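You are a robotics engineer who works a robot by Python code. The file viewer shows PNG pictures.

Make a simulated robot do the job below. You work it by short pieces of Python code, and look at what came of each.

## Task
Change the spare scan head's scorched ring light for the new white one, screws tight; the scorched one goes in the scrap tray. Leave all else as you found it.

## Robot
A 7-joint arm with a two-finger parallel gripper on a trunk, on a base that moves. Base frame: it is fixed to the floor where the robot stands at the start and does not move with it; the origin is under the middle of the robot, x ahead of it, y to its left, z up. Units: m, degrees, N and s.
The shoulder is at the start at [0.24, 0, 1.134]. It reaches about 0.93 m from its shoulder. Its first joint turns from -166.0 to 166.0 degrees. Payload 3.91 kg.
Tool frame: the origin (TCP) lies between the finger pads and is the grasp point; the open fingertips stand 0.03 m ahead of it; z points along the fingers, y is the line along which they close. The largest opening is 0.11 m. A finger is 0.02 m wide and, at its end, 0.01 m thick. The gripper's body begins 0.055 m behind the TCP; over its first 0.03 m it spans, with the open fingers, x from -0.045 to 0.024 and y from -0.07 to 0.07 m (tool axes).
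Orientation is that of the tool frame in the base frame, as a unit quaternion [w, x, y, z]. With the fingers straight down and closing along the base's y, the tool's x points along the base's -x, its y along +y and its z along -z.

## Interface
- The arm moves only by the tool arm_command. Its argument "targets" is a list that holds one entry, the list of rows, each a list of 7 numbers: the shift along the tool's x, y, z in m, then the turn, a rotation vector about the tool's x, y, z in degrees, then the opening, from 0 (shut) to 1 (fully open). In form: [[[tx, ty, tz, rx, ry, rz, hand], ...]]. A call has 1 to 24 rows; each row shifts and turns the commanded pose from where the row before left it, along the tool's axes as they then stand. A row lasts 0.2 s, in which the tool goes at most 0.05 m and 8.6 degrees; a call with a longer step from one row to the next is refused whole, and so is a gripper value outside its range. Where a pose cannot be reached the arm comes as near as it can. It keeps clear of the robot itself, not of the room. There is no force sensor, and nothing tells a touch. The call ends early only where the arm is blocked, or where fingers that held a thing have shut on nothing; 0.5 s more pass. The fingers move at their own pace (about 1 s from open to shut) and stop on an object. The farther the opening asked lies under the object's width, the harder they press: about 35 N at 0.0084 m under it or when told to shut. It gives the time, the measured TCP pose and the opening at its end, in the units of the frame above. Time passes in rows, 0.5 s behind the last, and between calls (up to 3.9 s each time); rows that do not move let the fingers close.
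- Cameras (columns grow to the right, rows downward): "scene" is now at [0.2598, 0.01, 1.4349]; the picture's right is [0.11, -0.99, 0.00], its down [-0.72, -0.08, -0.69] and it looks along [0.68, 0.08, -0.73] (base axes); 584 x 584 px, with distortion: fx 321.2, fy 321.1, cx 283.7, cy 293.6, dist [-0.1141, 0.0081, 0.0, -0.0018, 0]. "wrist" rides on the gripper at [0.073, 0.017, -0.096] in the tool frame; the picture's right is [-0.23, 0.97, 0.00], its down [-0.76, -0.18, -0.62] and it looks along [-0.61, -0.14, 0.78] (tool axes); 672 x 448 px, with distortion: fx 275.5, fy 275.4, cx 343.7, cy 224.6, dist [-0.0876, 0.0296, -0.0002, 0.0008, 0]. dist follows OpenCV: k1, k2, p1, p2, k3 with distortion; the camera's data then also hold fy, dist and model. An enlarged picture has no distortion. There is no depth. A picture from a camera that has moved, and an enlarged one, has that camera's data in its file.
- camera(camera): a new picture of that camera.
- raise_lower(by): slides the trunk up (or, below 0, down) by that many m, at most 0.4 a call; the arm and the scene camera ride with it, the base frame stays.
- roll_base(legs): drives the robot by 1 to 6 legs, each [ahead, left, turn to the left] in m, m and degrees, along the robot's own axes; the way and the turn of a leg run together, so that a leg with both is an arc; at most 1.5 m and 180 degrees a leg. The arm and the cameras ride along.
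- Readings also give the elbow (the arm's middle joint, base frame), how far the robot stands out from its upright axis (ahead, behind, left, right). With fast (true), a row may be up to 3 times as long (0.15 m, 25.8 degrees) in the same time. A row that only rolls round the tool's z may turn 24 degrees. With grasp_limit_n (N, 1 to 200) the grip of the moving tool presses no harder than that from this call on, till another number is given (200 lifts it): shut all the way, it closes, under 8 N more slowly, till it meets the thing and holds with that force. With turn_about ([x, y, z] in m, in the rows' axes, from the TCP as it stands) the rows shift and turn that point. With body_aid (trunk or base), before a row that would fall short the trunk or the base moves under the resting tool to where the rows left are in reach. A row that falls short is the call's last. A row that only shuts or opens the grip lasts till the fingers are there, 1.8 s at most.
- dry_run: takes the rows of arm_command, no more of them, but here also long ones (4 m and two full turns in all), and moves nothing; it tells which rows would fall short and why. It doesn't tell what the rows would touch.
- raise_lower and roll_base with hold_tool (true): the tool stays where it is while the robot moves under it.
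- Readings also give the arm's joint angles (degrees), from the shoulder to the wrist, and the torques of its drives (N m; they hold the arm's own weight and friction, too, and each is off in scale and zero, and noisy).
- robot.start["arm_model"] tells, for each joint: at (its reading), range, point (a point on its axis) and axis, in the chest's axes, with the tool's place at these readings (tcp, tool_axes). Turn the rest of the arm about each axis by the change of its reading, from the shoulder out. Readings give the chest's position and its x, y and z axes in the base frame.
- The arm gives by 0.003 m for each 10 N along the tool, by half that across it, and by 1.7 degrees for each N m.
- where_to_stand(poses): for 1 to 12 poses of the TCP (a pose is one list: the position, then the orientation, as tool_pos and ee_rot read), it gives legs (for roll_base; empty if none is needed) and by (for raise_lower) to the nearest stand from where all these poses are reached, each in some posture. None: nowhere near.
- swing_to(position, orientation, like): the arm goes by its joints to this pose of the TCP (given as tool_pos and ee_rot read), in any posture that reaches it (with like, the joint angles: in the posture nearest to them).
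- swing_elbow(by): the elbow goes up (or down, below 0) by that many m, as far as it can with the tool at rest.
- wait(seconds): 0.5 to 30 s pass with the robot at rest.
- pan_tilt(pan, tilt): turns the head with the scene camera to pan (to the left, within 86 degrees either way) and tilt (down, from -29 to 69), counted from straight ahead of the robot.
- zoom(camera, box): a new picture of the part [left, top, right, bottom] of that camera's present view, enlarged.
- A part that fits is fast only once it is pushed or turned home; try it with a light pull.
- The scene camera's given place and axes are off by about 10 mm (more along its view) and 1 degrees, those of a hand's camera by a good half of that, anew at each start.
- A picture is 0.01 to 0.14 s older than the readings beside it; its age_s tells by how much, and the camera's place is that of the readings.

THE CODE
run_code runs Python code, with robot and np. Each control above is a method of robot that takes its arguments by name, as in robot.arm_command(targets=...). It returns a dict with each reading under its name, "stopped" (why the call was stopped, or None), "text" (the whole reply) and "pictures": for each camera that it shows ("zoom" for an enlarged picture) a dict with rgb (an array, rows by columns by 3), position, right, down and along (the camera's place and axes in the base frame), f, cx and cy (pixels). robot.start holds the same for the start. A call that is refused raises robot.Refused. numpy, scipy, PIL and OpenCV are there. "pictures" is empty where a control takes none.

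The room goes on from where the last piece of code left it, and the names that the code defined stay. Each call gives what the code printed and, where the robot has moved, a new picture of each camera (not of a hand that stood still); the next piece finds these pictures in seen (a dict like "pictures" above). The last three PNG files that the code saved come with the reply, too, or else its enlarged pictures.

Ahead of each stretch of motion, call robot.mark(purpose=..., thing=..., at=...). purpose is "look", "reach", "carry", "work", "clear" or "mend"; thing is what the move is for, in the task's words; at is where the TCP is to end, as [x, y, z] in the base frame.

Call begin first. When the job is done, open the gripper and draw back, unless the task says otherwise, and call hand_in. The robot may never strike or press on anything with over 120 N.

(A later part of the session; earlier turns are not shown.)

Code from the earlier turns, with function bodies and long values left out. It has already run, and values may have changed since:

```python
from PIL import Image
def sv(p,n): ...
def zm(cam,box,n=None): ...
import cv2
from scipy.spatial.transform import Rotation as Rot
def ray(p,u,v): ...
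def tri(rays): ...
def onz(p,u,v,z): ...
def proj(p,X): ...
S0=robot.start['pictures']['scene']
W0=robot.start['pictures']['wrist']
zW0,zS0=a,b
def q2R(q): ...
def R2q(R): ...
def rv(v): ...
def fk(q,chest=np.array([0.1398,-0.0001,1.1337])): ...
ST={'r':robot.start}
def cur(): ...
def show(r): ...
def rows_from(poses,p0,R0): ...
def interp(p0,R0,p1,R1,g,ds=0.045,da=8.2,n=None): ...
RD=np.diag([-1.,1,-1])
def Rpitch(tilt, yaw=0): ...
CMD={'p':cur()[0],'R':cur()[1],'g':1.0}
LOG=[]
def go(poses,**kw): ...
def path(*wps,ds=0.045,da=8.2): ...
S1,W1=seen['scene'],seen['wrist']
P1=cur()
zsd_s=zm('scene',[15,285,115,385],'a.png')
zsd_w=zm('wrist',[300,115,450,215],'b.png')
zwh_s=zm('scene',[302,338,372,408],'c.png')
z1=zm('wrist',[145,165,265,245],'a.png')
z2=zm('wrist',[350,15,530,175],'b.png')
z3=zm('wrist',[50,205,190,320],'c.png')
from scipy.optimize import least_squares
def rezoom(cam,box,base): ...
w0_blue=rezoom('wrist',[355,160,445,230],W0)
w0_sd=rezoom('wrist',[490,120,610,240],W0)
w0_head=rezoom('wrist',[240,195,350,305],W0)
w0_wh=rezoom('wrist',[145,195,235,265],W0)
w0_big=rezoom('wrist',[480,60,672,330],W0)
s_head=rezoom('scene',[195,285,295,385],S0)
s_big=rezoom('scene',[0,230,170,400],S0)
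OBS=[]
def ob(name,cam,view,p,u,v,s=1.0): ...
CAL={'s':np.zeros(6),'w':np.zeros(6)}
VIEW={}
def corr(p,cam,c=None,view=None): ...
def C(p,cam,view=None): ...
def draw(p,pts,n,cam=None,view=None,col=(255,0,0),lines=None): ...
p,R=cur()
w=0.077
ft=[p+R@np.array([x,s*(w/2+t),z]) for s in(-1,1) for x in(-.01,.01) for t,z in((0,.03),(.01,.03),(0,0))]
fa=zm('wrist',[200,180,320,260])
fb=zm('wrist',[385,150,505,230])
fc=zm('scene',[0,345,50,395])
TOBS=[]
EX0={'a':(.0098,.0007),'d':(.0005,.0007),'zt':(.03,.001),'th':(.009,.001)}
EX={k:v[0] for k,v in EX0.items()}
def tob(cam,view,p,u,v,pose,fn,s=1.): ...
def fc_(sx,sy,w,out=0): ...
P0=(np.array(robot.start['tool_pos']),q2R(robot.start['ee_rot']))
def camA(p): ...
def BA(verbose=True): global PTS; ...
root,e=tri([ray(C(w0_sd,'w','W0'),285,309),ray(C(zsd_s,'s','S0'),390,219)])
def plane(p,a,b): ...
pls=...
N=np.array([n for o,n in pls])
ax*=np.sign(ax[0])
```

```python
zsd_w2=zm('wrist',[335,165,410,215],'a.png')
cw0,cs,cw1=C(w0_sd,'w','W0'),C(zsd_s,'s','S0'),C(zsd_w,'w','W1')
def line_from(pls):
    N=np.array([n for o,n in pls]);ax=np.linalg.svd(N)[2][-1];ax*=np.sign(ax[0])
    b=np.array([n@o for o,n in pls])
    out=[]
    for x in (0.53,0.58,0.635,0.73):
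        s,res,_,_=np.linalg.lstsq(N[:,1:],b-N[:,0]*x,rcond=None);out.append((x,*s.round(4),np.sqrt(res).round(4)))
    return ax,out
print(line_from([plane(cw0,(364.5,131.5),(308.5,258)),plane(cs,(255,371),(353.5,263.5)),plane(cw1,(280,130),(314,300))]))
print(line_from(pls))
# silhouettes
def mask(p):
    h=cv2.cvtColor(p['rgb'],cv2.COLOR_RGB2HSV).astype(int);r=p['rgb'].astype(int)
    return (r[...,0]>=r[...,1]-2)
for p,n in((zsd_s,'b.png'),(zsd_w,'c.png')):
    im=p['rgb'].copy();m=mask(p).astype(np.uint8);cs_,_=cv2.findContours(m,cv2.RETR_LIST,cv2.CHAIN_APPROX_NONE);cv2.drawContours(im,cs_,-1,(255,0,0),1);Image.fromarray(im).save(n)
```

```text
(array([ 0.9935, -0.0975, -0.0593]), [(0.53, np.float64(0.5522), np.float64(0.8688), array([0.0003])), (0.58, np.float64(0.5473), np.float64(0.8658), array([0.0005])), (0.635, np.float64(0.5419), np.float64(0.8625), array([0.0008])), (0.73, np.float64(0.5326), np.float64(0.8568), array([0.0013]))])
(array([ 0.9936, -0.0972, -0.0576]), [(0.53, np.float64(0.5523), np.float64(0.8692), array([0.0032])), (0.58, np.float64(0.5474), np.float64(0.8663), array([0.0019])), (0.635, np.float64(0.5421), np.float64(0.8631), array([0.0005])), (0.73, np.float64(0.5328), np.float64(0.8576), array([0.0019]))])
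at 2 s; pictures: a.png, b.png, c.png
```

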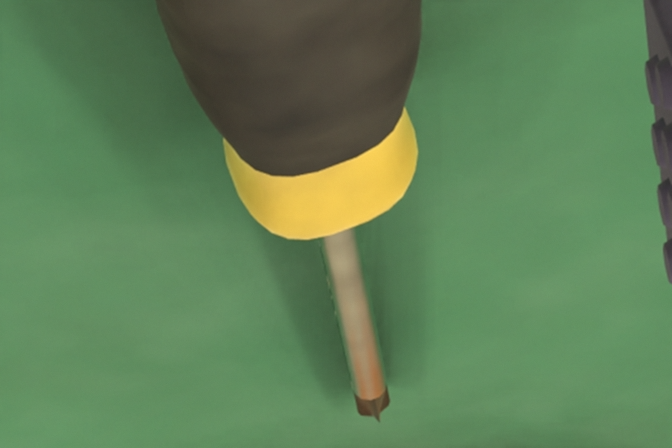

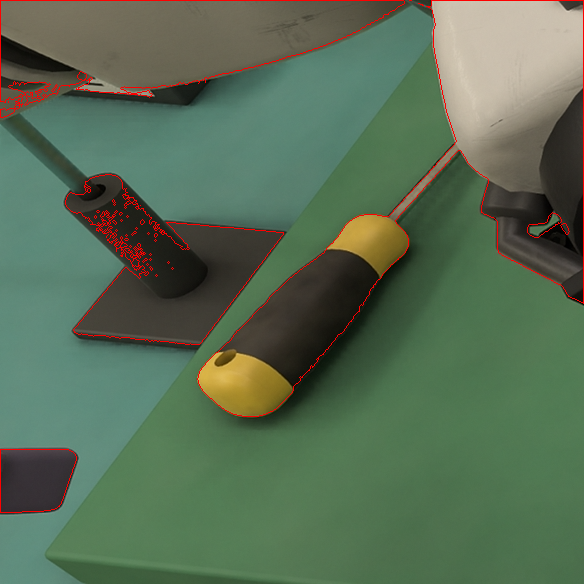

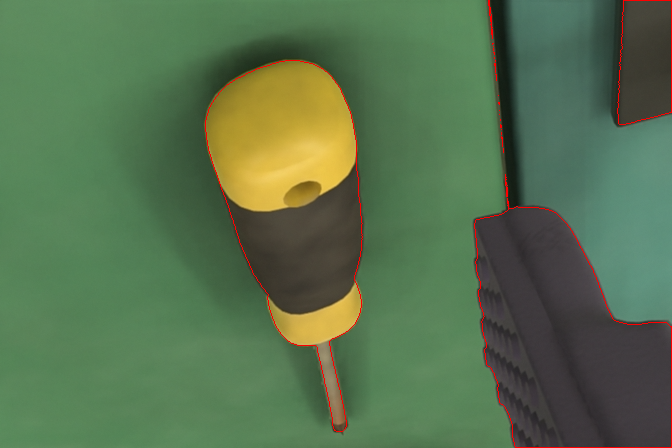

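```python
robot.mark(purpose='look',thing='screwdriver',at=list(map(float,CMD['p'])))
r=robot.pan_tilt(pan=36,tilt=52);ST['r']=r;show(r)
a=zm('scene',[0,170,240,410],'a.png')
```

```text
stopped None; clock 3.5; tool_pos [0.4409, 0.5439, 0.9896]; ee_rot [0.258, 0.042, 0.965, -0.011]; width 0.077; joint angles [-36.4, 106.4, -102.2, 89.3, -96.7, 97.2, -51.8]; joint torques [0.51, 15.89, 7.77, -1.33, -0.41, 0.19, -0.01]; elbow [0.4947, 0.2348, 1.2294]; chest position [0.1398, -0.0001, 1.1339];
at 4 s; pictures: scene, wrist, a.png
```

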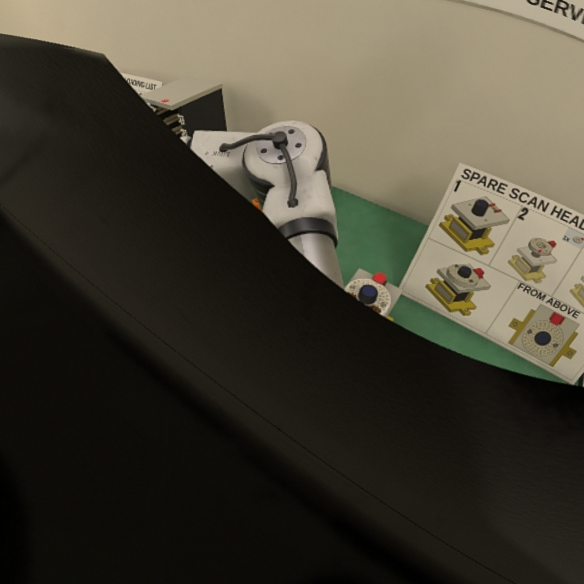

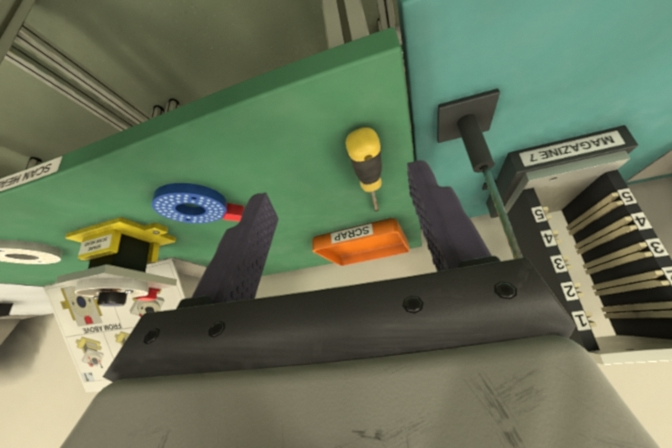

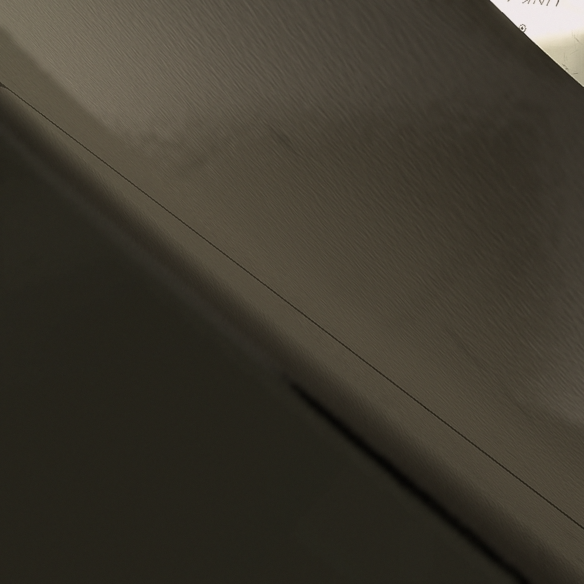

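```python
S2=seen['scene'];print({k:v for k,v in S2.items() if k!='rgb'})
print(proj(S0,W0['position']))
# body's edge seen in both pictures
print(plane(S0,(0,545),(125,584)),plane(S2,(280,225),(450,355)))
pa,pb=plane(S0,(0,545),(125,584)),plane(S2,(400,330),(583,386))
for pb in (plane(S2,(400,330),(583,386)),plane(S2,(110,58),(270,218))):
    N=np.array([pa[1],pb[1]]);d=np.cross(*N);print(d/np.linalg.norm(d),np.linalg.solve(N[:,[0,2]],[pa[1]@pa[0],pb[1]@pb[0]]))
print(ray(S2,105,54))
```

```text
{'position': array([0.2382, 0.0495, 1.4266]), 'right': array([ 0.5871, -0.8095,  0.    ]), 'down': array([-0.6387, -0.4631, -0.6145]), 'along': array([ 0.4975,  0.3608, -0.7889]), 'f': 321.2, 'cx': 283.7, 'cy': 293.6, 'fy': 321.1, 'dist': array([-0.1141,  0.0081,  0.    , -0.0018,  0.    ]), 'model': 'radial', 'age_s': 0.092}
[-36.2441 382.8969]
(array([0.2598, 0.01  , 1.4349]), array([-0.9956, -0.0204,  0.0911])) (array([0.2382, 0.0495, 1.4266]), array([-0.7708,  0.173 , -0.6131]))
[ 0.0452 -0.9592  0.279 ] [0.2584 1.4171]
[-0.0257 -0.8781 -0.4777] [0.2544 1.3731]
(array([0.2382, 0.0495, 1.4266]), array([ 0.461 ,  0.8673, -0.1876]))
at 4 s; pictures: none, as the robot has not moved
```

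```python
r=robot.pan_tilt(pan=24,tilt=34);ST['r']=r;show(r)
a=zm('scene',[0,280,200,480],'a.png')
```

```text
stopped None; clock 4.7; tool_pos [0.4409, 0.5439, 0.9896]; ee_rot [0.258, 0.042, 0.965, -0.011]; width 0.077; joint angles [-36.4, 106.4, -102.2, 89.3, -96.7, 97.2, -51.8]; joint torques [0.48, 15.84, 7.74, -1.29, -0.4, 0.2, 0.0]; elbow [0.4947, 0.2348, 1.2294]; chest position [0.1398, -0.0001, 1.1339];
at 5 s; pictures: scene, wrist, a.png
```

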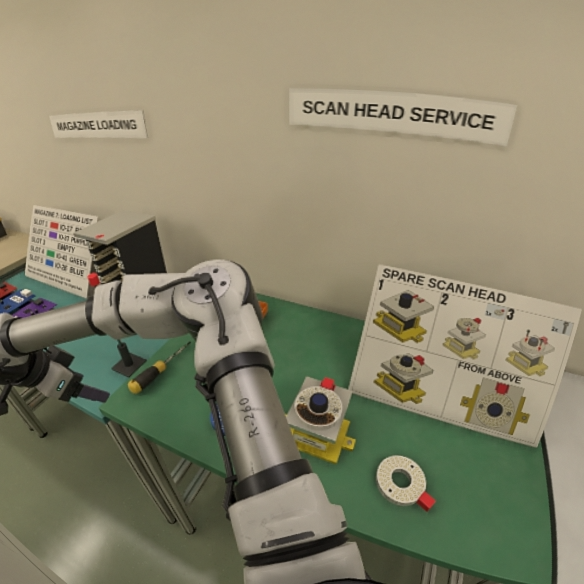

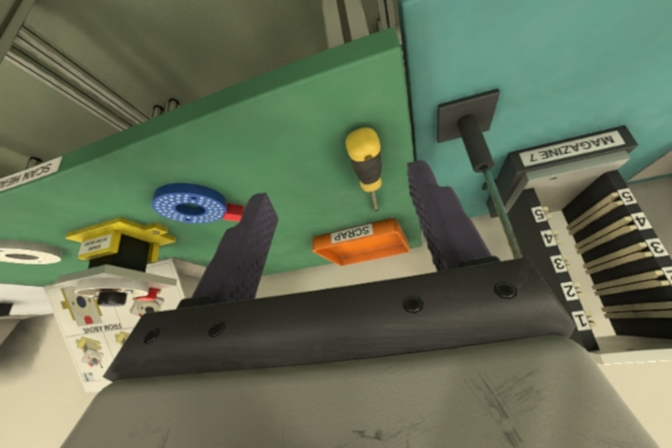

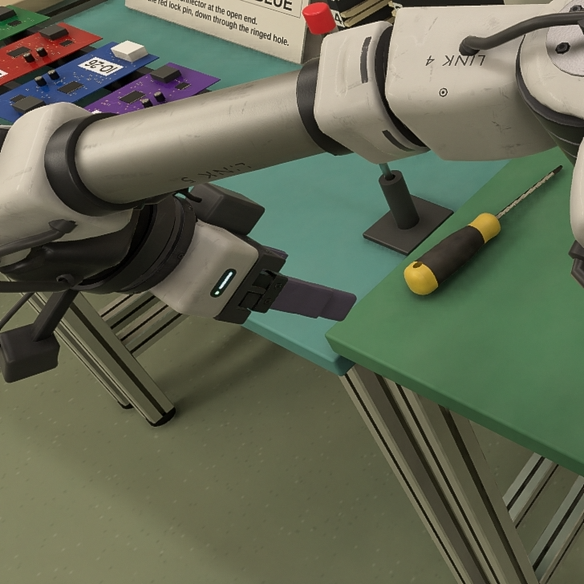

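```python
S3=seen['scene'];P3=cur();p,R=P3
g=zm('scene',[0,330,110,440])
Tt=lambda v:p+R@np.array(v)
def box(x0,x1,y0,y1,z0,z1):
    L=[[Tt([x,y,z]) for x,y in((x0,y0),(x1,y0),(x1,y1),(x0,y1),(x0,y0))] for z in(z0,z1)]
    return L+[[Tt([x,y,z0]),Tt([x,y,z1])] for x in(x0,x1) for y in(y0,y1)]
wc=C(seen['wrist'],'w')
print('cam in tool',R.T@(wc['position']-p))
circ=lambda r,z:[Tt([r*np.cos(t),r*np.sin(t),z]) for t in np.linspace(0,2*np.pi,40)]
draw(g,[wc['position']],'a.png','s',lines=box(-.045,.024,-.07,.07,-.085,-.055)+[circ(.045,-.135)])
z3sd=zm('scene',[115,325,200,410],'b.png')
z3h=zm('scene',[278,370,363,455],'c.png')
```

```text
cam in tool [ 0.0794  0.0204 -0.1016]
at 5 s; pictures: a.png, b.png, c.png
```

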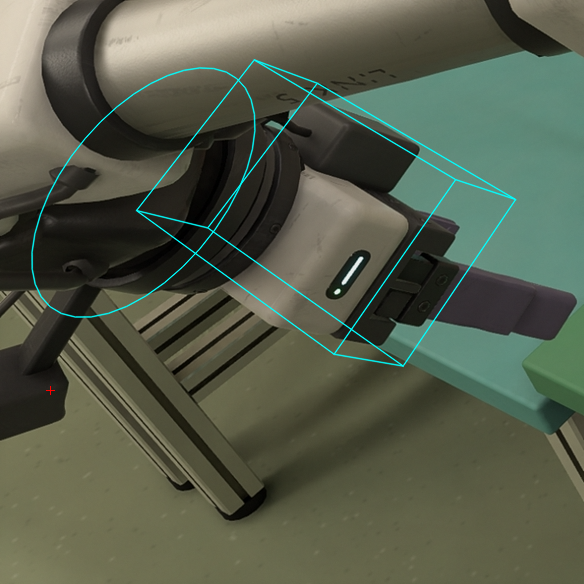

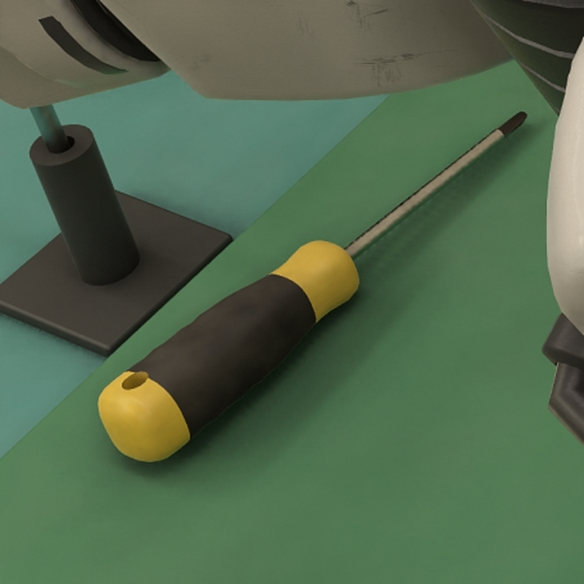

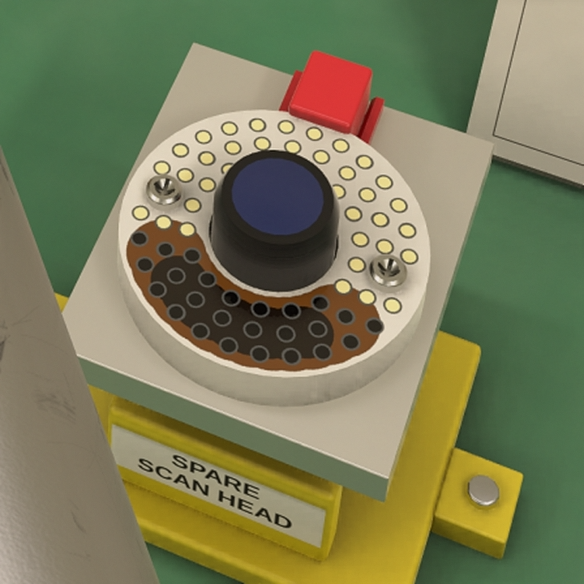

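```python
ob('sdhole','s','S3',z3sd,135,380);ob('pl2','s','S3',z3h,388,478);ob('pl3','s','S3',z3h,194,42);ob('scL','s','S3',z3h,163,188);ob('scR','s','S3',z3h,389,268);ob('lens','s','S3',z3h,276,196)
ob('pl4','s','S3',z3h,494,144);ob('pl4','s','S0',s_head,464,110)
BA()
cw0,cs,cw1,cs3=C(w0_sd,'w','W0'),C(zsd_s,'s','S0'),C(zsd_w,'w','W1'),C(z3sd,'s','S3')
ax,o=line_from([plane(cw0,(364.5,131.5),(308.5,258)),plane(cs,(255,371),(353.5,263.5)),plane(cw1,(280,130),(314,300))]);print(ax,o)
A0=np.array(o[0][:3],float)
print('tip',tri([(A0,ax),ray(cs3,526,113)]),tri([ray(C(zsd_w2,'w','W1'),376,418),ray(cs3,526,113)]))
def profile(p,cp,A0,ax,ss):
    m=mask(p);out=[]
    n=np.cross(ax,A0-cp['position']);n/=np.linalg.norm(n)
    for s in ss:
        e=[]
        for sg in(-1,1):
            t=0
            while t<0.03:
                u,v=np.round(proj(cp,A0+ax*s+n*sg*t)).astype(int)
                if not m[v,u]:break
                t+=0.0002
            e.append(round(t*1000,1))
        out.append((round(s*1000),*e,round(sum(e),1)))
    return n,out
print(profile(z3sd,cs3,A0,ax,np.arange(-.005,.115,.005)))
print('feet',onz(C(W0,'w'),445,45,0),onz(C(W0,'w'),422,50,0),onz(C(S3,'s'),189,530,0),onz(C(S3,'s'),171,520,0))
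print('W1 width',[tri([(A0+ax*0.015,np.cross([0,0,1],ax)),ray(cw1,u,v)]) for u,v in((206,135),(355,125))])
print('pin',tri([ray(C(S3,'s'),124,362),ray(C(W1,'w'),467,119)]))
```

```text
{'s': array([-0.0035,  0.0041, -0.0106, -0.4966,  0.1136,  0.2041]), 'w': array([ 0.0038, -0.0011, -0.009 , -0.0521,  0.0009,  0.1264])} 
sd [0.0021 0.0026 0.0017 0.2582 0.1739 0.1498 0.0005 0.0009 0.0012 0.2221 0.1409 0.1309]
{'a': (0.0097, 0.0002), 'd': (0.0008, 0.0003), 'zt': (0.0298, 0.0009), 'th': (0.0092, 0.0009)}
bh1 [0.5583 0.3338 0.8637] [0.0011 0.0007 0.0013]
bh2 [0.6023 0.2818 0.8636] [0.0011 0.0007 0.0015]
lens [0.6177 0.13   0.9636] [0.0013 0.0009 0.0019]
pl1 [0.5688 0.1801 0.9305] [0.0011 0.0007 0.0017]
pl2 [0.569  0.0802 0.9302] [0.0012 0.001  0.002 ]
pl3 [0.6882 0.1801 0.9309] [0.0013 0.001  0.0019]
pl4 [0.6924 0.0805 0.9254] [0.0094 0.0016 0.0112]
scL [0.6178 0.1642 0.9495] [0.0013 0.0008 0.0019]
scR [0.6178 0.0959 0.9493] [0.0013 0.001  0.002 ]
sdhole [0.5476 0.5527 0.8822] [0.0011 0.0004 0.001 ]
st1 [0.5959 0.6414 0.8035] [0.0031 0.0018 0.0031]
st2 [0.5945 0.7098 0.807 ] [0.0026 0.0024 0.0029]
tc [0.4698 0.5997 0.8474] [0.0017 0.001  0.0022]
wh1 [ 0.5511 -0.0362  0.862 ] [0.0017 0.0014 0.0027]
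res []
[ 0.9934 -0.0978 -0.06  ] [(0.53, np.float64(0.5522), np.float64(0.8687), array([0.0003])), (0.58, np.float64(0.5473), np.float64(0.8657), array([0.0006])), (0.635, np.float64(0.5419), np.float64(0.8623), array([0.0008])), (0.73, np.float64(0.5325), np.float64(0.8566), array([0.0013]))]
tip (array([0.7368, 0.5319, 0.8562]), [4.6166786660154584e-05, 4.61667866602182e-05]) (array([0.7366, 0.5318, 0.8572]), [0.0005614983136995011, 0.0005614983136993988])
(array([0.1123, 0.7232, 0.6815]), [(-5, 0, 0, 0), (0, 0, 0, 0), (5, 13.0, 12.6, 25.6), (10, 16.4, 16.0, 32.4), (15, 17.2, 16.6, 33.8), (20, 17.4, 16.6, 34.0), (25, 16.6, 16.0, 32.6), (30, 16.4, 16.2, 32.6), (35, 16.4, 16.2, 32.6), (40, 16.4, 15.8, 32.2), (45, 16.4, 16.0, 32.4), (50, 16.2, 16.2, 32.4), (55, 16.4, 16.0, 32.4), (60, 16.2, 15.8, 32.0), (65, 15.6, 15.2, 30.8), (70, 15.2, 14.4, 29.6), (75, 13.8, 13.4, 27.2), (80, 13.6, 12.4, 26.0), (85, 13.4, 12.4, 25.8), (90, 13.0, 12.8, 25.8), (95, 13.4, 13.4, 26.8), (100, 14.0, 13.0, 27.0), (105, 11.6, 10.0, 21.6), (110, 1.4, 2.6, 4.0)])
feet [0.5056 0.6421 0.    ] [0.5042 0.553  0.    ] [0.5009 0.5674 0.    ] [0.4996 0.6571 0.    ]
W1 width [(array([0.5421, 0.5345, 0.8663]), [0.001869299651317943, 0.0018736050100935956]), (array([0.5468, 0.5669, 0.8682]), [0.000470917642871948, 0.0004753919646470899])]
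pin (array([0.614 , 0.6734, 0.8234]), [0.004836267420608885, 0.004836267420609197])
at 5 s; pictures: none, as the robot has not moved
```

```python
SD_A,SD_ax=A0.copy(),ax.copy()
RG=Rpitch(8,-5.6);PG=SD_A+SD_ax*0.031+np.array([0,0,0.002])
PRE=PG-RG[:,2]*0.07+np.array([0,0,0.004])
print(PG,PRE)
robot.mark(purpose='reach',thing='screwdriver',at=PRE.tolist())
r=go(path((PRE,RG,0.5)))
a=zm('scene',[40,340,190,490],'a.png')
```

```text
[0.5608 0.5492 0.8688] [0.4918 0.5559 0.8826]
stopped None; clock 6.6; tool_pos [0.4926, 0.5535, 0.8817]; ee_rot [0.656, 0.036, 0.753, -0.033]; width 0.0549; joint angles [-58.8, 94.8, -136.5, 73.3, -124.9, 110.6, -39.6]; joint torques [0.98, 19.0, 4.33, -1.87, -0.6, 0.65, -0.04]; elbow [0.4047, 0.3215, 1.1382]; chest position [0.1398, -0.0003, 1.1339]; 
err mm [ 0.7926 -2.4335 -0.8821] deg [-0.1534 -0.1161  0.0027]
at 7 s; pictures: scene, wrist, a.png
```

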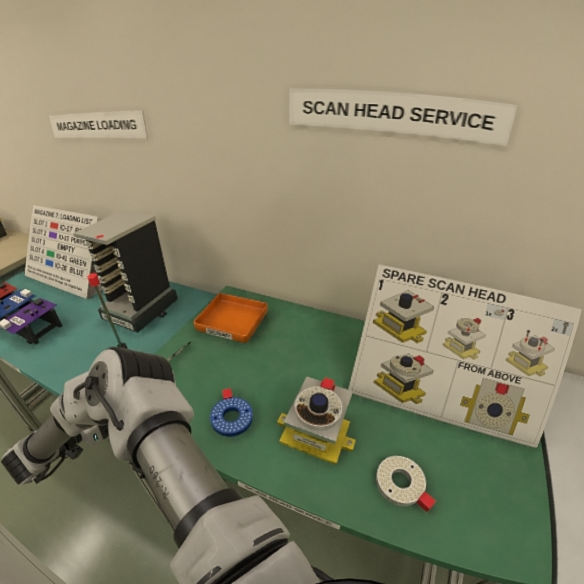

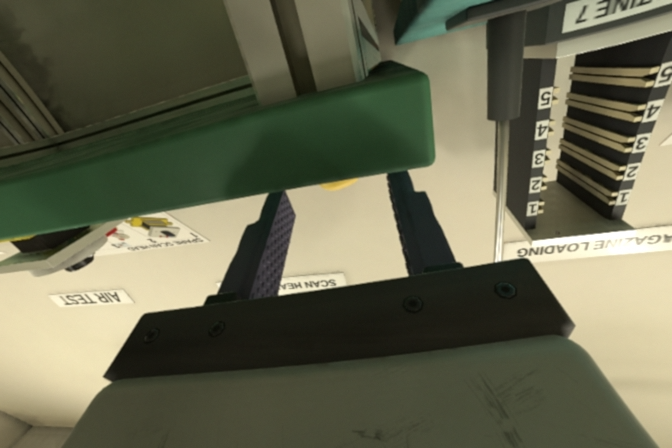

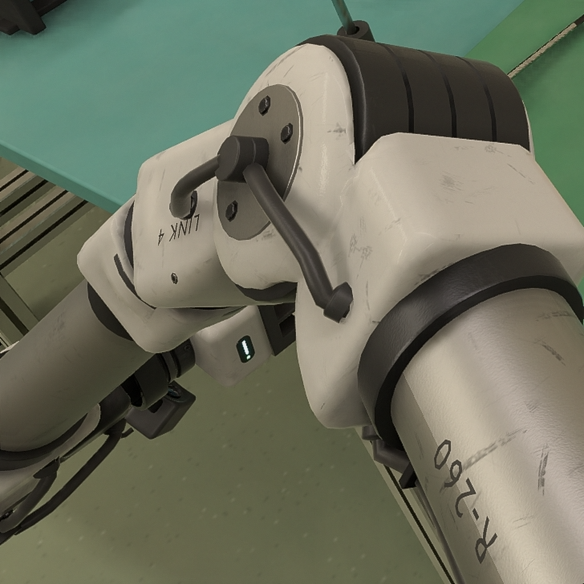

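```python
W2=seen['wrist'];e=zm('wrist',[260,55,470,205],'a.png')
ce=C(e,'w')
pts=[[x,y,z] for x in(0.47,) for y in (0.6,0.58,0.56,0.54) for z in(0.85,0.825)]+[SD_A+SD_ax*0.015+np.array([0,0,.0165])]
draw(e,pts,'a.png','w')
```

```text
at 7 s; pictures: a.png
```

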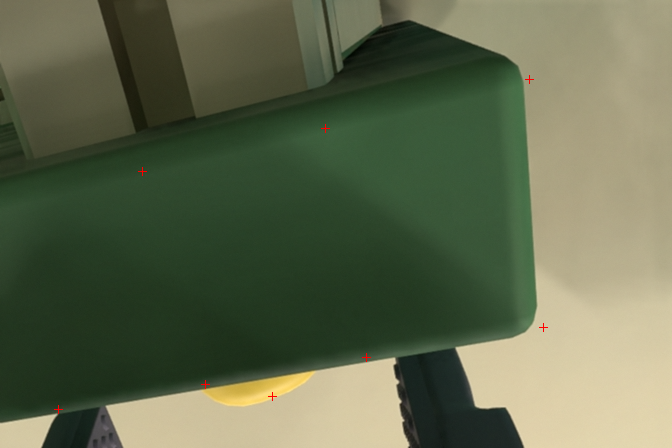

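```python
def sync(): CMD['p'],CMD['R']=cur()
sync()
PG=PG+np.array([0,0,0.0007])
robot.mark(purpose='reach',thing='screwdriver',at=PG.tolist())
r=go(path((PG-RG[:,2]*0.02+[0,0,0.001],RG,0.5,0.02),(PG,RG,0.5,0.01)))
r=go([(PG,RG,0.0),(PG,RG,0.0)])
PG_meas=cur()
```

```text
stopped None; clock 8.2; tool_pos [0.5607, 0.5511, 0.8691]; ee_rot [0.654, 0.037, 0.754, -0.034]; width 0.0549; joint angles [-54.6, 94.2, -139.5, 70.1, -127.8, 103.7, -41.6]; joint torques [1.07, 19.05, 3.68, -2.81, -0.76, 0.62, -0.05]; elbow [0.4311, 0.3074, 1.1325]; chest position [0.1398, -0.0001, 1.1339]; 
err mm [-0.0954  1.9308 -0.44  ] deg [-0.1526  0.1324 -0.162 ]
stopped None; clock 9.4; tool_pos [0.561, 0.551, 0.8691]; ee_rot [0.654, 0.039, 0.755, -0.034]; width 0.0334; joint angles [-54.5, 94.2, -139.5, 70.1, -127.8, 103.6, -41.4]; joint torques [0.35, 18.85, 3.91, -2.55, -0.7, 0.67, -0.01]; elbow [0.4311, 0.3074, 1.1325]; chest position [0.1398, -0.0001, 1.1339]; 
err mm [ 0.2046  1.8308 -0.44  ] deg [ 0.0013  0.2    -0.3303]
at 9 s; pictures: scene, wrist
```

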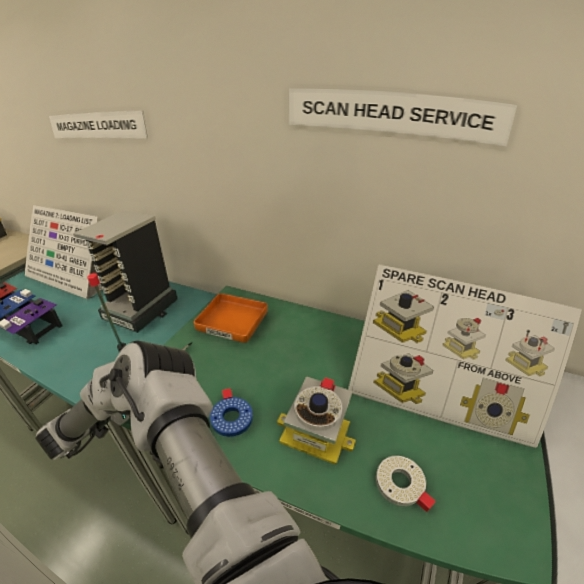

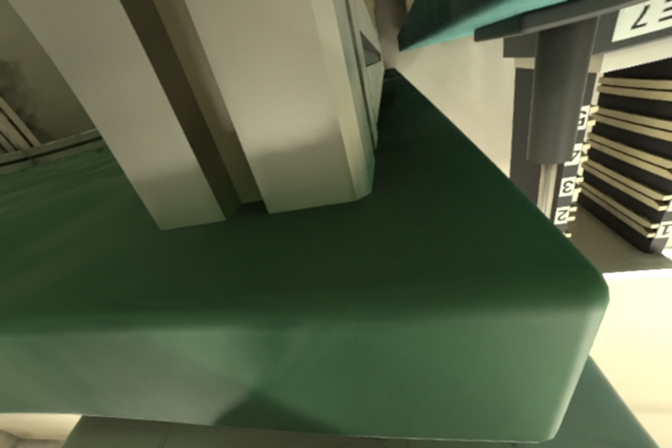

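```python
# restore the true commanded pose (the error before was a passing one)
pm=np.array(LOG[-3]['tool_pos']);Rm=q2R(LOG[-3]['ee_rot'])
CMD['p'],CMD['R']=PRE+RG@Rm.T@(PG-pm),RG@Rm.T@RG
PGc=(CMD['p'].copy(),CMD['R'].copy());print(PGc[0])
p,R=PG_meas
TIP=R.T@(np.array([0.7367,0.5319,0.8572])-p);TIP[1]=0;AXT=R.T@SD_ax;AXT[1]=0;AXT/=np.linalg.norm(AXT);print(TIP,AXT)
def align(a,b):
    v=np.cross(a,b);s=np.linalg.norm(v)
    return np.eye(3) if s<1e-9 else Rot.from_rotvec(v/s*np.arctan2(s,a@b)).as_matrix()
def sdpose(tip,roll):
    R=RD@rv([0,0,roll])@align(AXT,np.array([0,0,1.]));return np.array(tip,float)-R@TIP,R
def sample(fn,g,ds=0.045,da=8.2,N=400):
    ts=np.linspace(0,1,N);P=[fn(t) for t in ts]
    c=[0]+[max(np.linalg.norm(P[i+1][0]-P[i][0])/ds,np.degrees(Rot.from_matrix(P[i][1].T@P[i+1][1]).magnitude())/da) for i in range(N-1)]
    c=np.cumsum(c);n=max(1,int(np.ceil(c[-1])))
    return [(*fn(np.interp(c[-1]*k/n,c,ts)),g) for k in range(1,n+1)]
def bez(P,t):
    P=[np.array(x,float) for x in P]
    while len(P)>1: P=[P[i]*(1-t)+P[i+1]*t for i in range(len(P)-1)]
    return P[0]
ss=lambda t,a=0,b=1:(lambda u:u*u*(3-2*u))(np.clip((t-a)/(b-a),0,1))
SL,SR=PTS['scL'].copy(),PTS['scR'].copy()
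pe,Re=sdpose(SL+[0,0,0.04],150)
pa=CMD['p']+np.array([-0.022,0.002,0.012]);pb=pa+np.array([-0.012,0,0.085])
Aend=Rot.from_matrix(align(AXT,np.array([0,0,1.]))).as_rotvec()
def f(t):
    return bez([pb,pb+[0,-0.02,0.12],pe+[-0.02,0.12,0.02],pe],t),Rpitch(8+82*t,-5.6*(1-t))@rv([0,0,150*ss(t,0.1,1)])@Rot.from_rotvec(Aend*t).as_matrix()
poses=path((CMD['p']+[-0.003,0,0.005],RG,0),(pa,RG,0,0.02),(pb,RG,0,0.035))+sample(f,0)
print(len(poses));print(np.array([np.r_[p,p+R@TIP] for p,R,g in poses]))
print(robot.dry_run(targets=[rows_from(poses[3:][:24],CMD['p'],CMD['R'])])['text'])
```

```text
[0.56   0.5516 0.8703]
[-0.0134  0.      0.1766] [-0.083   0.      0.9966]
28
[[0.557  0.5516 0.8753 0.7329 0.5344 0.864 ]
 [0.5475 0.5526 0.8788 0.7234 0.5354 0.8675]
 [0.538  0.5536 0.8823 0.7139 0.5364 0.871 ]
 [0.534  0.5536 0.9106 0.7099 0.5364 0.8993]
 [0.53   0.5536 0.9389 0.7059 0.5364 0.9277]
 [0.526  0.5536 0.9673 0.7019 0.5364 0.956 ]
 [0.5277 0.5424 1.0001 0.7005 0.527  0.9641]
 [0.5319 0.5235 1.0284 0.6988 0.5094 0.9708]
 [0.5363 0.5055 1.0477 0.6972 0.4918 0.975 ]
 [0.5404 0.4889 1.0625 0.6955 0.4754 0.978 ]
 [0.5444 0.473  1.0748 0.6937 0.4597 0.9804]
 [0.5483 0.4575 1.0854 0.6916 0.4444 0.9822]
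 [0.5521 0.4424 1.095  0.6895 0.4295 0.9838]
 [0.5559 0.4273 1.1036 0.6871 0.4149 0.9852]
 [0.5597 0.4123 1.1115 0.6846 0.4004 0.9865]
 [0.5635 0.3973 1.1189 0.6819 0.386  0.9876]
 [0.5674 0.3821 1.1257 0.6791 0.3717 0.9886]
 [0.5712 0.3668 1.1321 0.6761 0.3572 0.9897]
 [0.575  0.3513 1.138  0.6729 0.3427 0.9906]
 [0.579  0.3355 1.1436 0.6695 0.3279 0.9916]
 [0.5829 0.3192 1.1488 0.666  0.3127 0.9925]
 [0.587  0.3025 1.1536 0.6622 0.2971 0.9933]
 [0.5911 0.285  1.158  0.658  0.2807 0.994 ]
 [0.5954 0.2666 1.1619 0.6534 0.2634 0.9946]
 [0.5999 0.2467 1.1653 0.6481 0.2446 0.9949]
 [0.6048 0.2246 1.1679 0.6416 0.2235 0.9947]
 [0.6103 0.1984 1.1692 0.6327 0.1981 0.9935]
 [0.6167 0.1635 1.1666 0.6178 0.1642 0.9895]]
every row is in reach
at 9 s; pictures: scene, wrist
```

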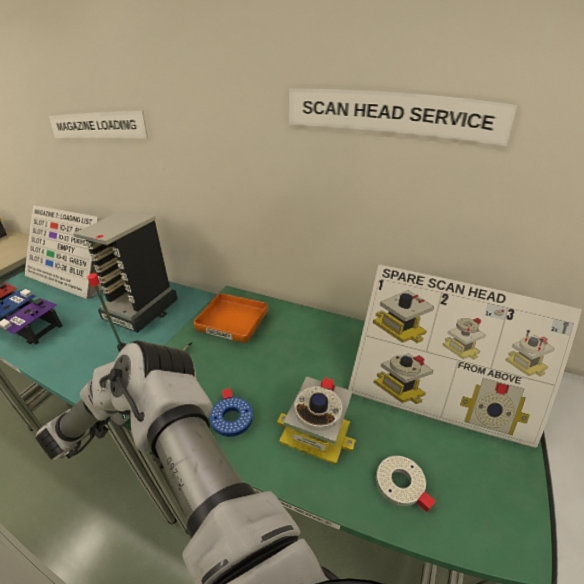

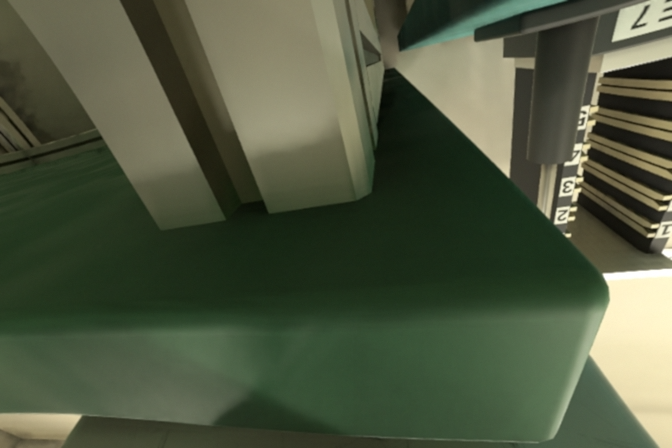

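```python
robot.mark(purpose='carry',thing='screwdriver',at=pe.tolist())
r=go(poses[:6])
p,R=cur();W3=r['pictures']['wrist'] if 'wrist' in r['pictures'] else robot.camera(camera='wrist')['pictures']['wrist']
def pic(cam): return robot.camera(camera=cam)['pictures'][cam]
def zat(cam,X,h=25,n=None):
    b=pic(cam);u,v=proj(C(b,cam[0]),X);H,Wd=b['rgb'].shape[:2];w=h*Wd/H
    u=np.clip(u,w,Wd-w);v=np.clip(v,h,H-h)
    return zm(cam,[int(u-w),int(v-h),int(u+w),int(v+h)],n)
t3=zat('wrist',p+R@TIP,20,'a.png');P3b=cur();print(proj(C(t3,'w'),p+R@TIP))
t3s=zat('scene',p+R@TIP,25,'b.png');print(proj(C(t3s,'s'),p+R@TIP))
```

```text
stopped None; clock 11.2; tool_pos [0.5266, 0.553, 0.9664]; ee_rot [0.654, 0.038, 0.755, -0.033]; width 0.0336; joint angles [-52.8, 104.8, -133.4, 80.3, -124.3, 110.1, -44.6]; joint torques [-0.01, 18.44, 4.55, -2.91, -0.89, 0.87, 0.0]; elbow [0.4345, 0.2979, 1.2034]; chest position [0.1407, 0.0011, 1.136]; 
err mm [ 0.6222 -0.6323 -0.8723] deg [ 0.0126  0.1995 -0.1689]
[345.6874 234.7124]
[297.0627 290.0461]
at 11 s; pictures: scene, wrist, a.png, b.png
```

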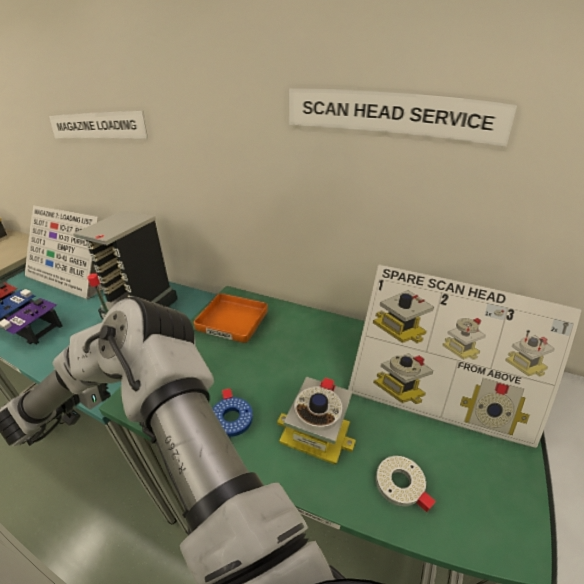

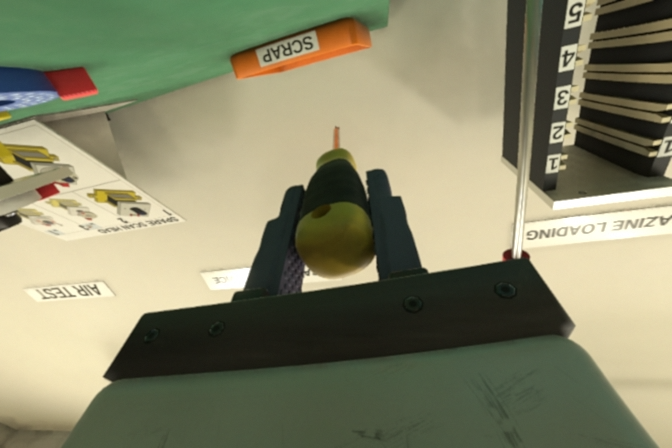

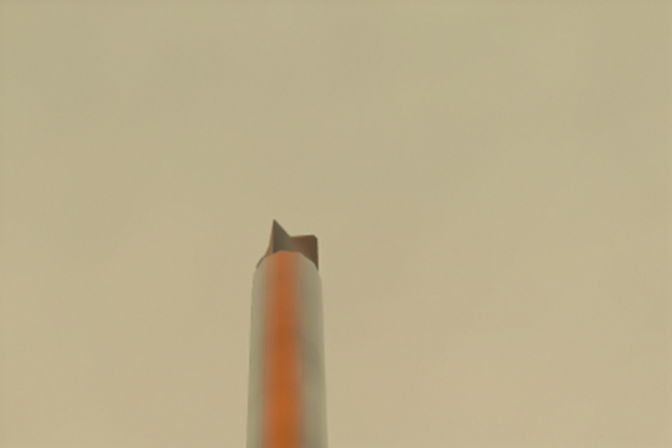

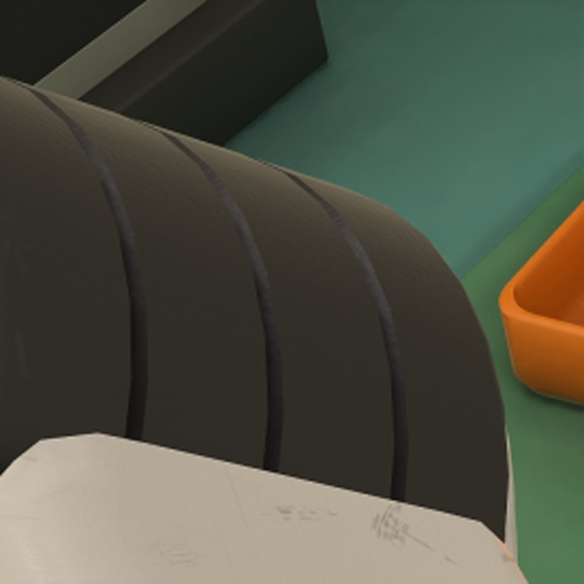

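```python
p,R=cur()
o,d=ray(C(t3,'w'),286,246);o=R.T@(o-p);d=R.T@d
TIP=o+d*(0.1766-o[2])/d[2];AXT=TIP-np.array([0.0013,0,0]);AXT/=np.linalg.norm(AXT);print(TIP,AXT)
pe,Re=sdpose(SL+[0,0,0.04],150);Aend=Rot.from_matrix(align(AXT,np.array([0,0,1.]))).as_rotvec()
robot.mark(purpose='carry',thing='screwdriver',at=pe.tolist())
r=go(sample(f,0))
p,R=cur();P4=cur()
t4=zat('wrist',SL+[0,-0.02,0.01],45,'a.png')
t4s=zat('scene',SL+[0,-0.02,0.02],45,'b.png')
```

```text
[-0.0132 -0.0056  0.1766] [-0.0816 -0.0319  0.9962]
stopped None; clock 16.0; tool_pos [0.6154, 0.1651, 1.1644]; ee_rot [0.004, 0.965, 0.257, 0.043]; width 0.0336; joint angles [37.2, 109.2, -64.8, 112.6, -66.8, 102.8, 52.3]; joint torques [0.35, 11.28, 7.46, -2.66, -0.07, -0.07, -0.06]; elbow [0.5256, -0.178, 1.2675]; chest position [0.1397, 0.0, 1.1332]; 
err mm [-1.2922  1.5624 -2.2491] deg [ 0.0838  0.0855 -0.1699]
at 16 s; pictures: scene, wrist, a.png, b.png
```

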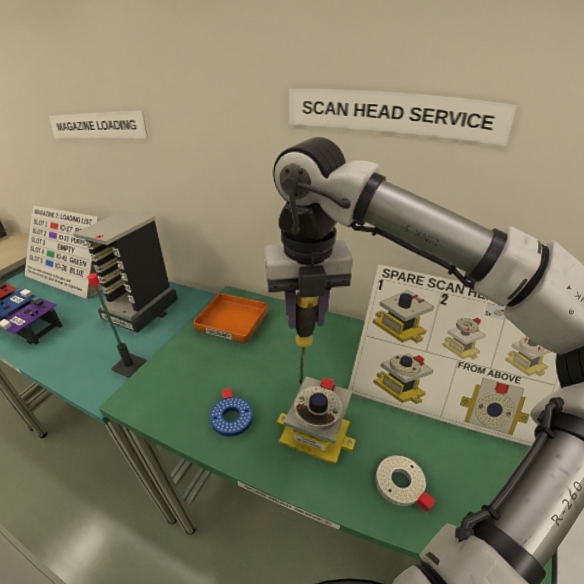

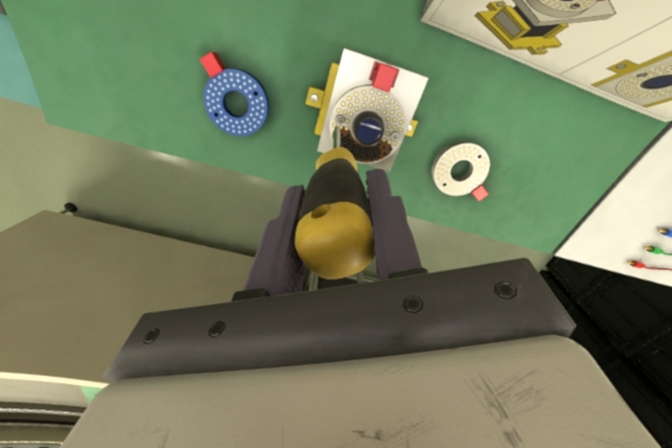

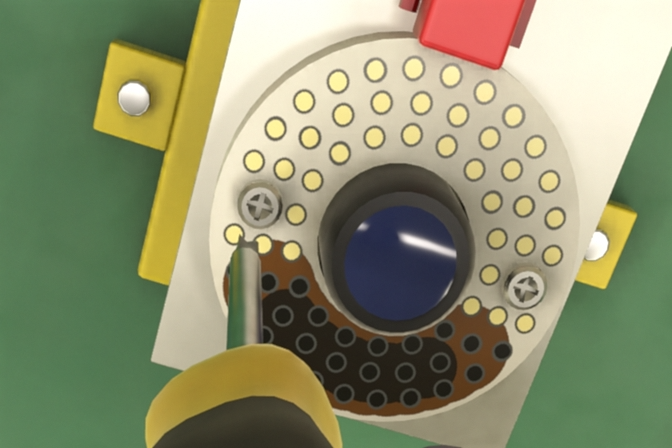

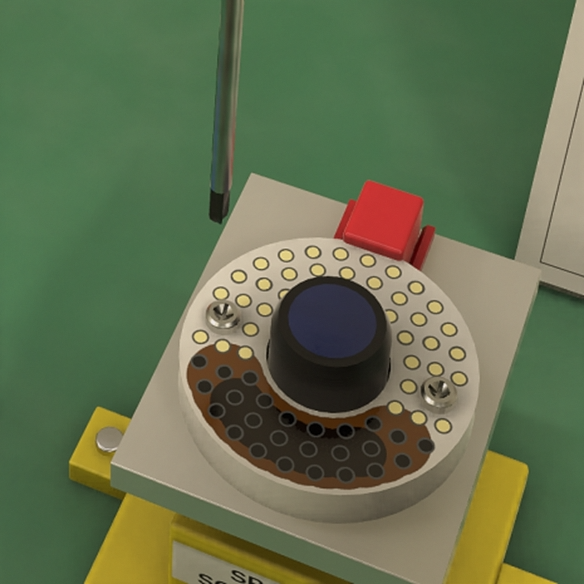

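```python
rr=robot.camera(camera='wrist');print({k:v for k,v in rr.items() if k!='pictures'})
MT_R=P0[1].T@camA(W0);MT_p=P0[1].T@(W0['position']-P0[0]);print(MT_p,MT_R)
MT_R2=P3[1].T@camA(wc) 
print(t4['position'],seen['wrist']['position'])
def crop(p,u,v,h,k):
    # digital enlargement, with camera data
    M=np.array([[k,0,-(u-h)*k],[0,k,-(v-h)*k]],float)
    q=dict(p);q['rgb']=cv2.warpAffine(p['rgb'],M,(int(2*h*k),int(2*h*k)),flags=cv2.INTER_CUBIC)
    q['f']=p['f']*k;q['cx']=(p['cx']-(u-h))*k;q['cy']=(p['cy']-(v-h))*k;return q
a4=zat('wrist',SL+[0,0,0.015],18,'a.png');b4=zat('wrist',SR,18,'b.png');c4=zat('scene',SL+[0,0,0.02],20,'c.png')
```

```text
{'stopped': None, 'text': 'taken', 'taken': ''}
[ 0.0736  0.016  -0.0949] [[-0.227  -0.7622 -0.6062]
 [ 0.9739 -0.1769 -0.1422]
 [ 0.0012 -0.6227  0.7825]]
[0.6781 0.1845 1.2678] [0.6781 0.1845 1.2678]
at 16 s; pictures: a.png, b.png, c.png
```

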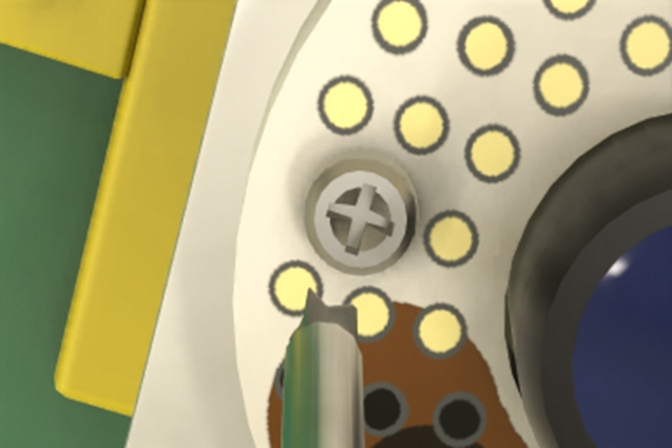

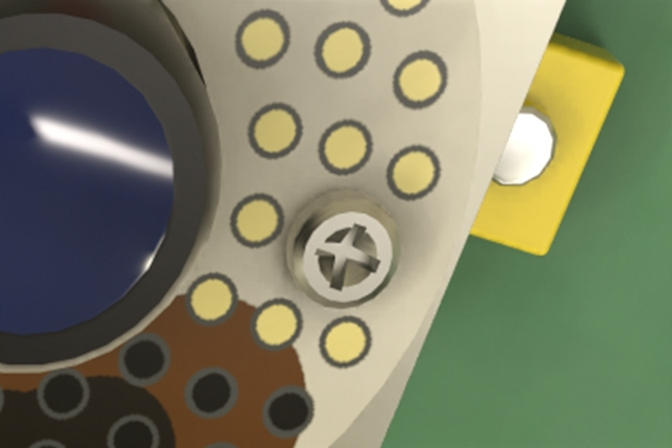

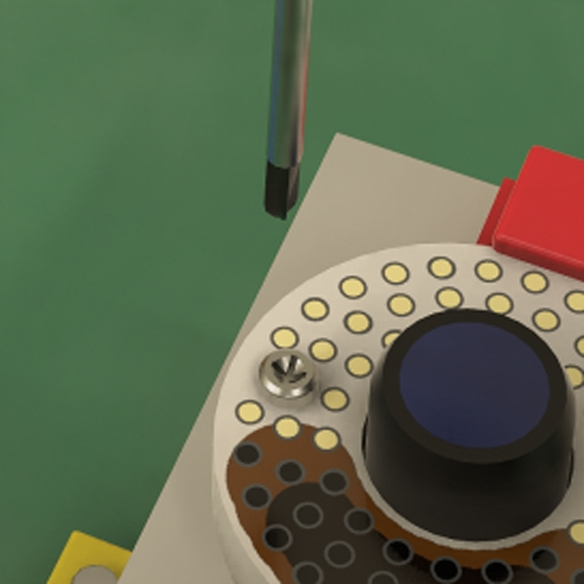

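```python
d4=zm('wrist',[180,45,315,145],'a.png');e4=zm('wrist',[405,132,520,208],'b.png');f4=zm('wrist',[280,40,480,180],'c.png')
```

```text
at 16 s; pictures: a.png, b.png, c.png
```

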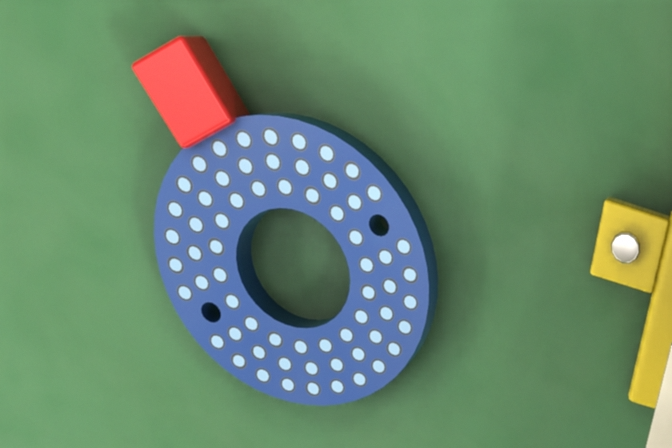

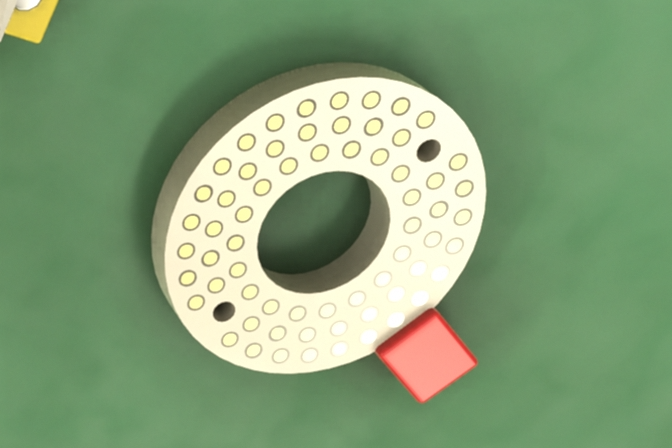

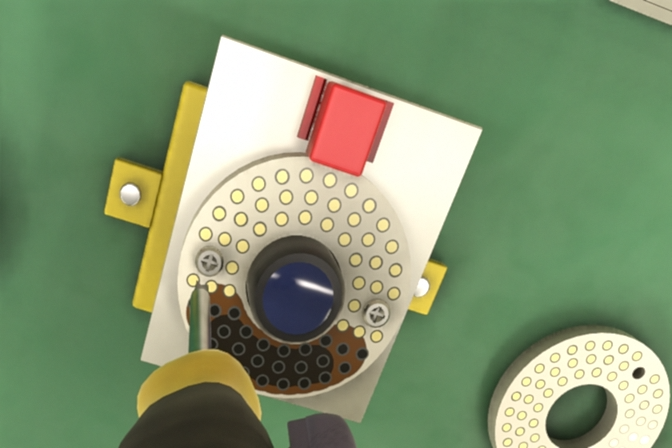

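```python
for nm,w_,P_ in(('W1',W1,P3),('W3',W3,P3b),('W4',a4,P4),('W4r',r['pictures'].get('wrist',a4),P4)):
    print(nm,P_[1].T@(w_['position']-P_[0]),np.degrees(Rot.from_matrix(P_[1].T@camA(w_)@MT_R.T).as_rotvec()))
ob('scL','w','W4',a4,361,215);ob('scR','w','W4',b4,348,257);ob('bh2','w','W4',d4,379,225);ob('bh1','w','W4',d4,211,312)
ob('wh1','w','W4',e4,224,311);ob('wh2','w','W4',e4,428,150);ob('wh2','s','S0',zwh_s,315,171)
ob('pl3','w','W4',f4,222,37);ob('pl4','w','W4',f4,481,130);ob('pl1','w','W4',f4,141,361);ob('pl2','w','W4',f4,361,422);ob('lens','w','W4',t4,401,263)
ob('bit4','w','W4',a4,325,312,4);ob('bit4','s','S4',c4,279,211,2);ob('scL','s','S4',c4,288,371);ob('pl3','s','S4',c4,336,132);ob('lens','s','S4',c4,475,385);ob('scR','s','S4',t4s,439,390);ob('pl4','s','S4',t4s,542,270)
BA()
```

```text
W1 [ 0.0736  0.0169 -0.0951] [ 0.1688 -0.1468 -0.0114]
W3 [ 0.0733  0.0174 -0.0951] [-0.1724 -0.0748 -0.0207]
W4 [ 0.0722  0.0174 -0.0974] [-0.1757  0.0372 -0.086 ]
W4r [ 0.0722  0.0174 -0.0974] [-0.1757  0.0372 -0.086 ]
{'s': array([-0.0033,  0.0023, -0.011 , -0.7281,  0.1923,  0.2743]), 'w': array([ 0.0045, -0.0005, -0.0098,  0.1485, -0.25  ,  0.058 ])} 
sd [0.0014 0.0023 0.0013 0.2044 0.1348 0.0963 0.0004 0.0007 0.0009 0.1085 0.0723 0.0942]
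{'a': (0.0098, 0.0002), 'd': (0.0011, 0.0003), 'zt': (0.0298, 0.0009), 'th': (0.0093, 0.0008)}
bh1 [0.5571 0.333  0.8635] [0.0005 0.0004 0.001 ]
bh2 [0.6008 0.2808 0.8635] [0.0005 0.0004 0.0011]
bit4 [0.6175 0.1664 0.9903] [0.0005 0.0005 0.0012]
lens [0.617  0.129  0.9633] [0.0004 0.0004 0.0011]
pl1 [0.5672 0.1791 0.9311] [0.0005 0.0005 0.0011]
pl2 [0.5674 0.0792 0.9308] [0.0005 0.0005 0.0012]
pl3 [0.6866 0.1789 0.931 ] [0.0006 0.0005 0.0012]
pl4 [0.6863 0.0788 0.9309] [0.0007 0.0006 0.0014]
scL [0.6172 0.1632 0.9489] [0.0004 0.0004 0.001 ]
scR [0.6168 0.0949 0.9493] [0.0004 0.0005 0.0011]
sdhole [0.5472 0.5524 0.8815] [0.0008 0.0004 0.0009]
st1 [0.5956 0.6411 0.802 ] [0.003  0.0018 0.0031]
st2 [0.5943 0.7096 0.8056] [0.0024 0.0023 0.0027]
tc [0.4694 0.5998 0.8466] [0.0016 0.001  0.0021]
wh1 [ 0.5491 -0.0371  0.8629] [0.0006 0.0007 0.0015]
wh2 [ 0.6095 -0.0686  0.8628] [0.0007 0.0009 0.0015]
res []
at 16 s; pictures: none, as the robot has not moved
```

```python
sv(crop(z3sd,510,125,30,10),'a.png');sv(crop(c4,281,190,45,7),'b.png');sv(crop(t3,288,255,60,5),'c.png')
ca=C(a4,'w','W4');cb=C(b4,'w','W4')
def ang(p,a,b,z):
    d=onz(p,*a,z)-onz(p,*b,z);return round(float(np.degrees(np.arctan2(d[1],d[0]))),1),round(float(np.linalg.norm(d))*1000,2)
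print('L',ang(ca,(369,185),(353,251),.949),ang(ca,(329,209),(393,229),.949))
print('R',ang(cb,(360,225),(336,289),.949),ang(cb,(318,248),(378,266),.949))
print('bit',ang(ca,(311,288),(357,306),.99))
print('head dia',ang(ca,(305,215),(416,217),.947),ang(cb,(286,250),(399,252),.947))
```

```text
L (1.9, 6.16) (89.8, 6.32)
R (1.1, 6.46) (90.4, 6.36)
bit (85.7, 4.11)
head dia (105.5, 10.58) (105.4, 11.24)
at 16 s; pictures: a.png, b.png, c.png
```

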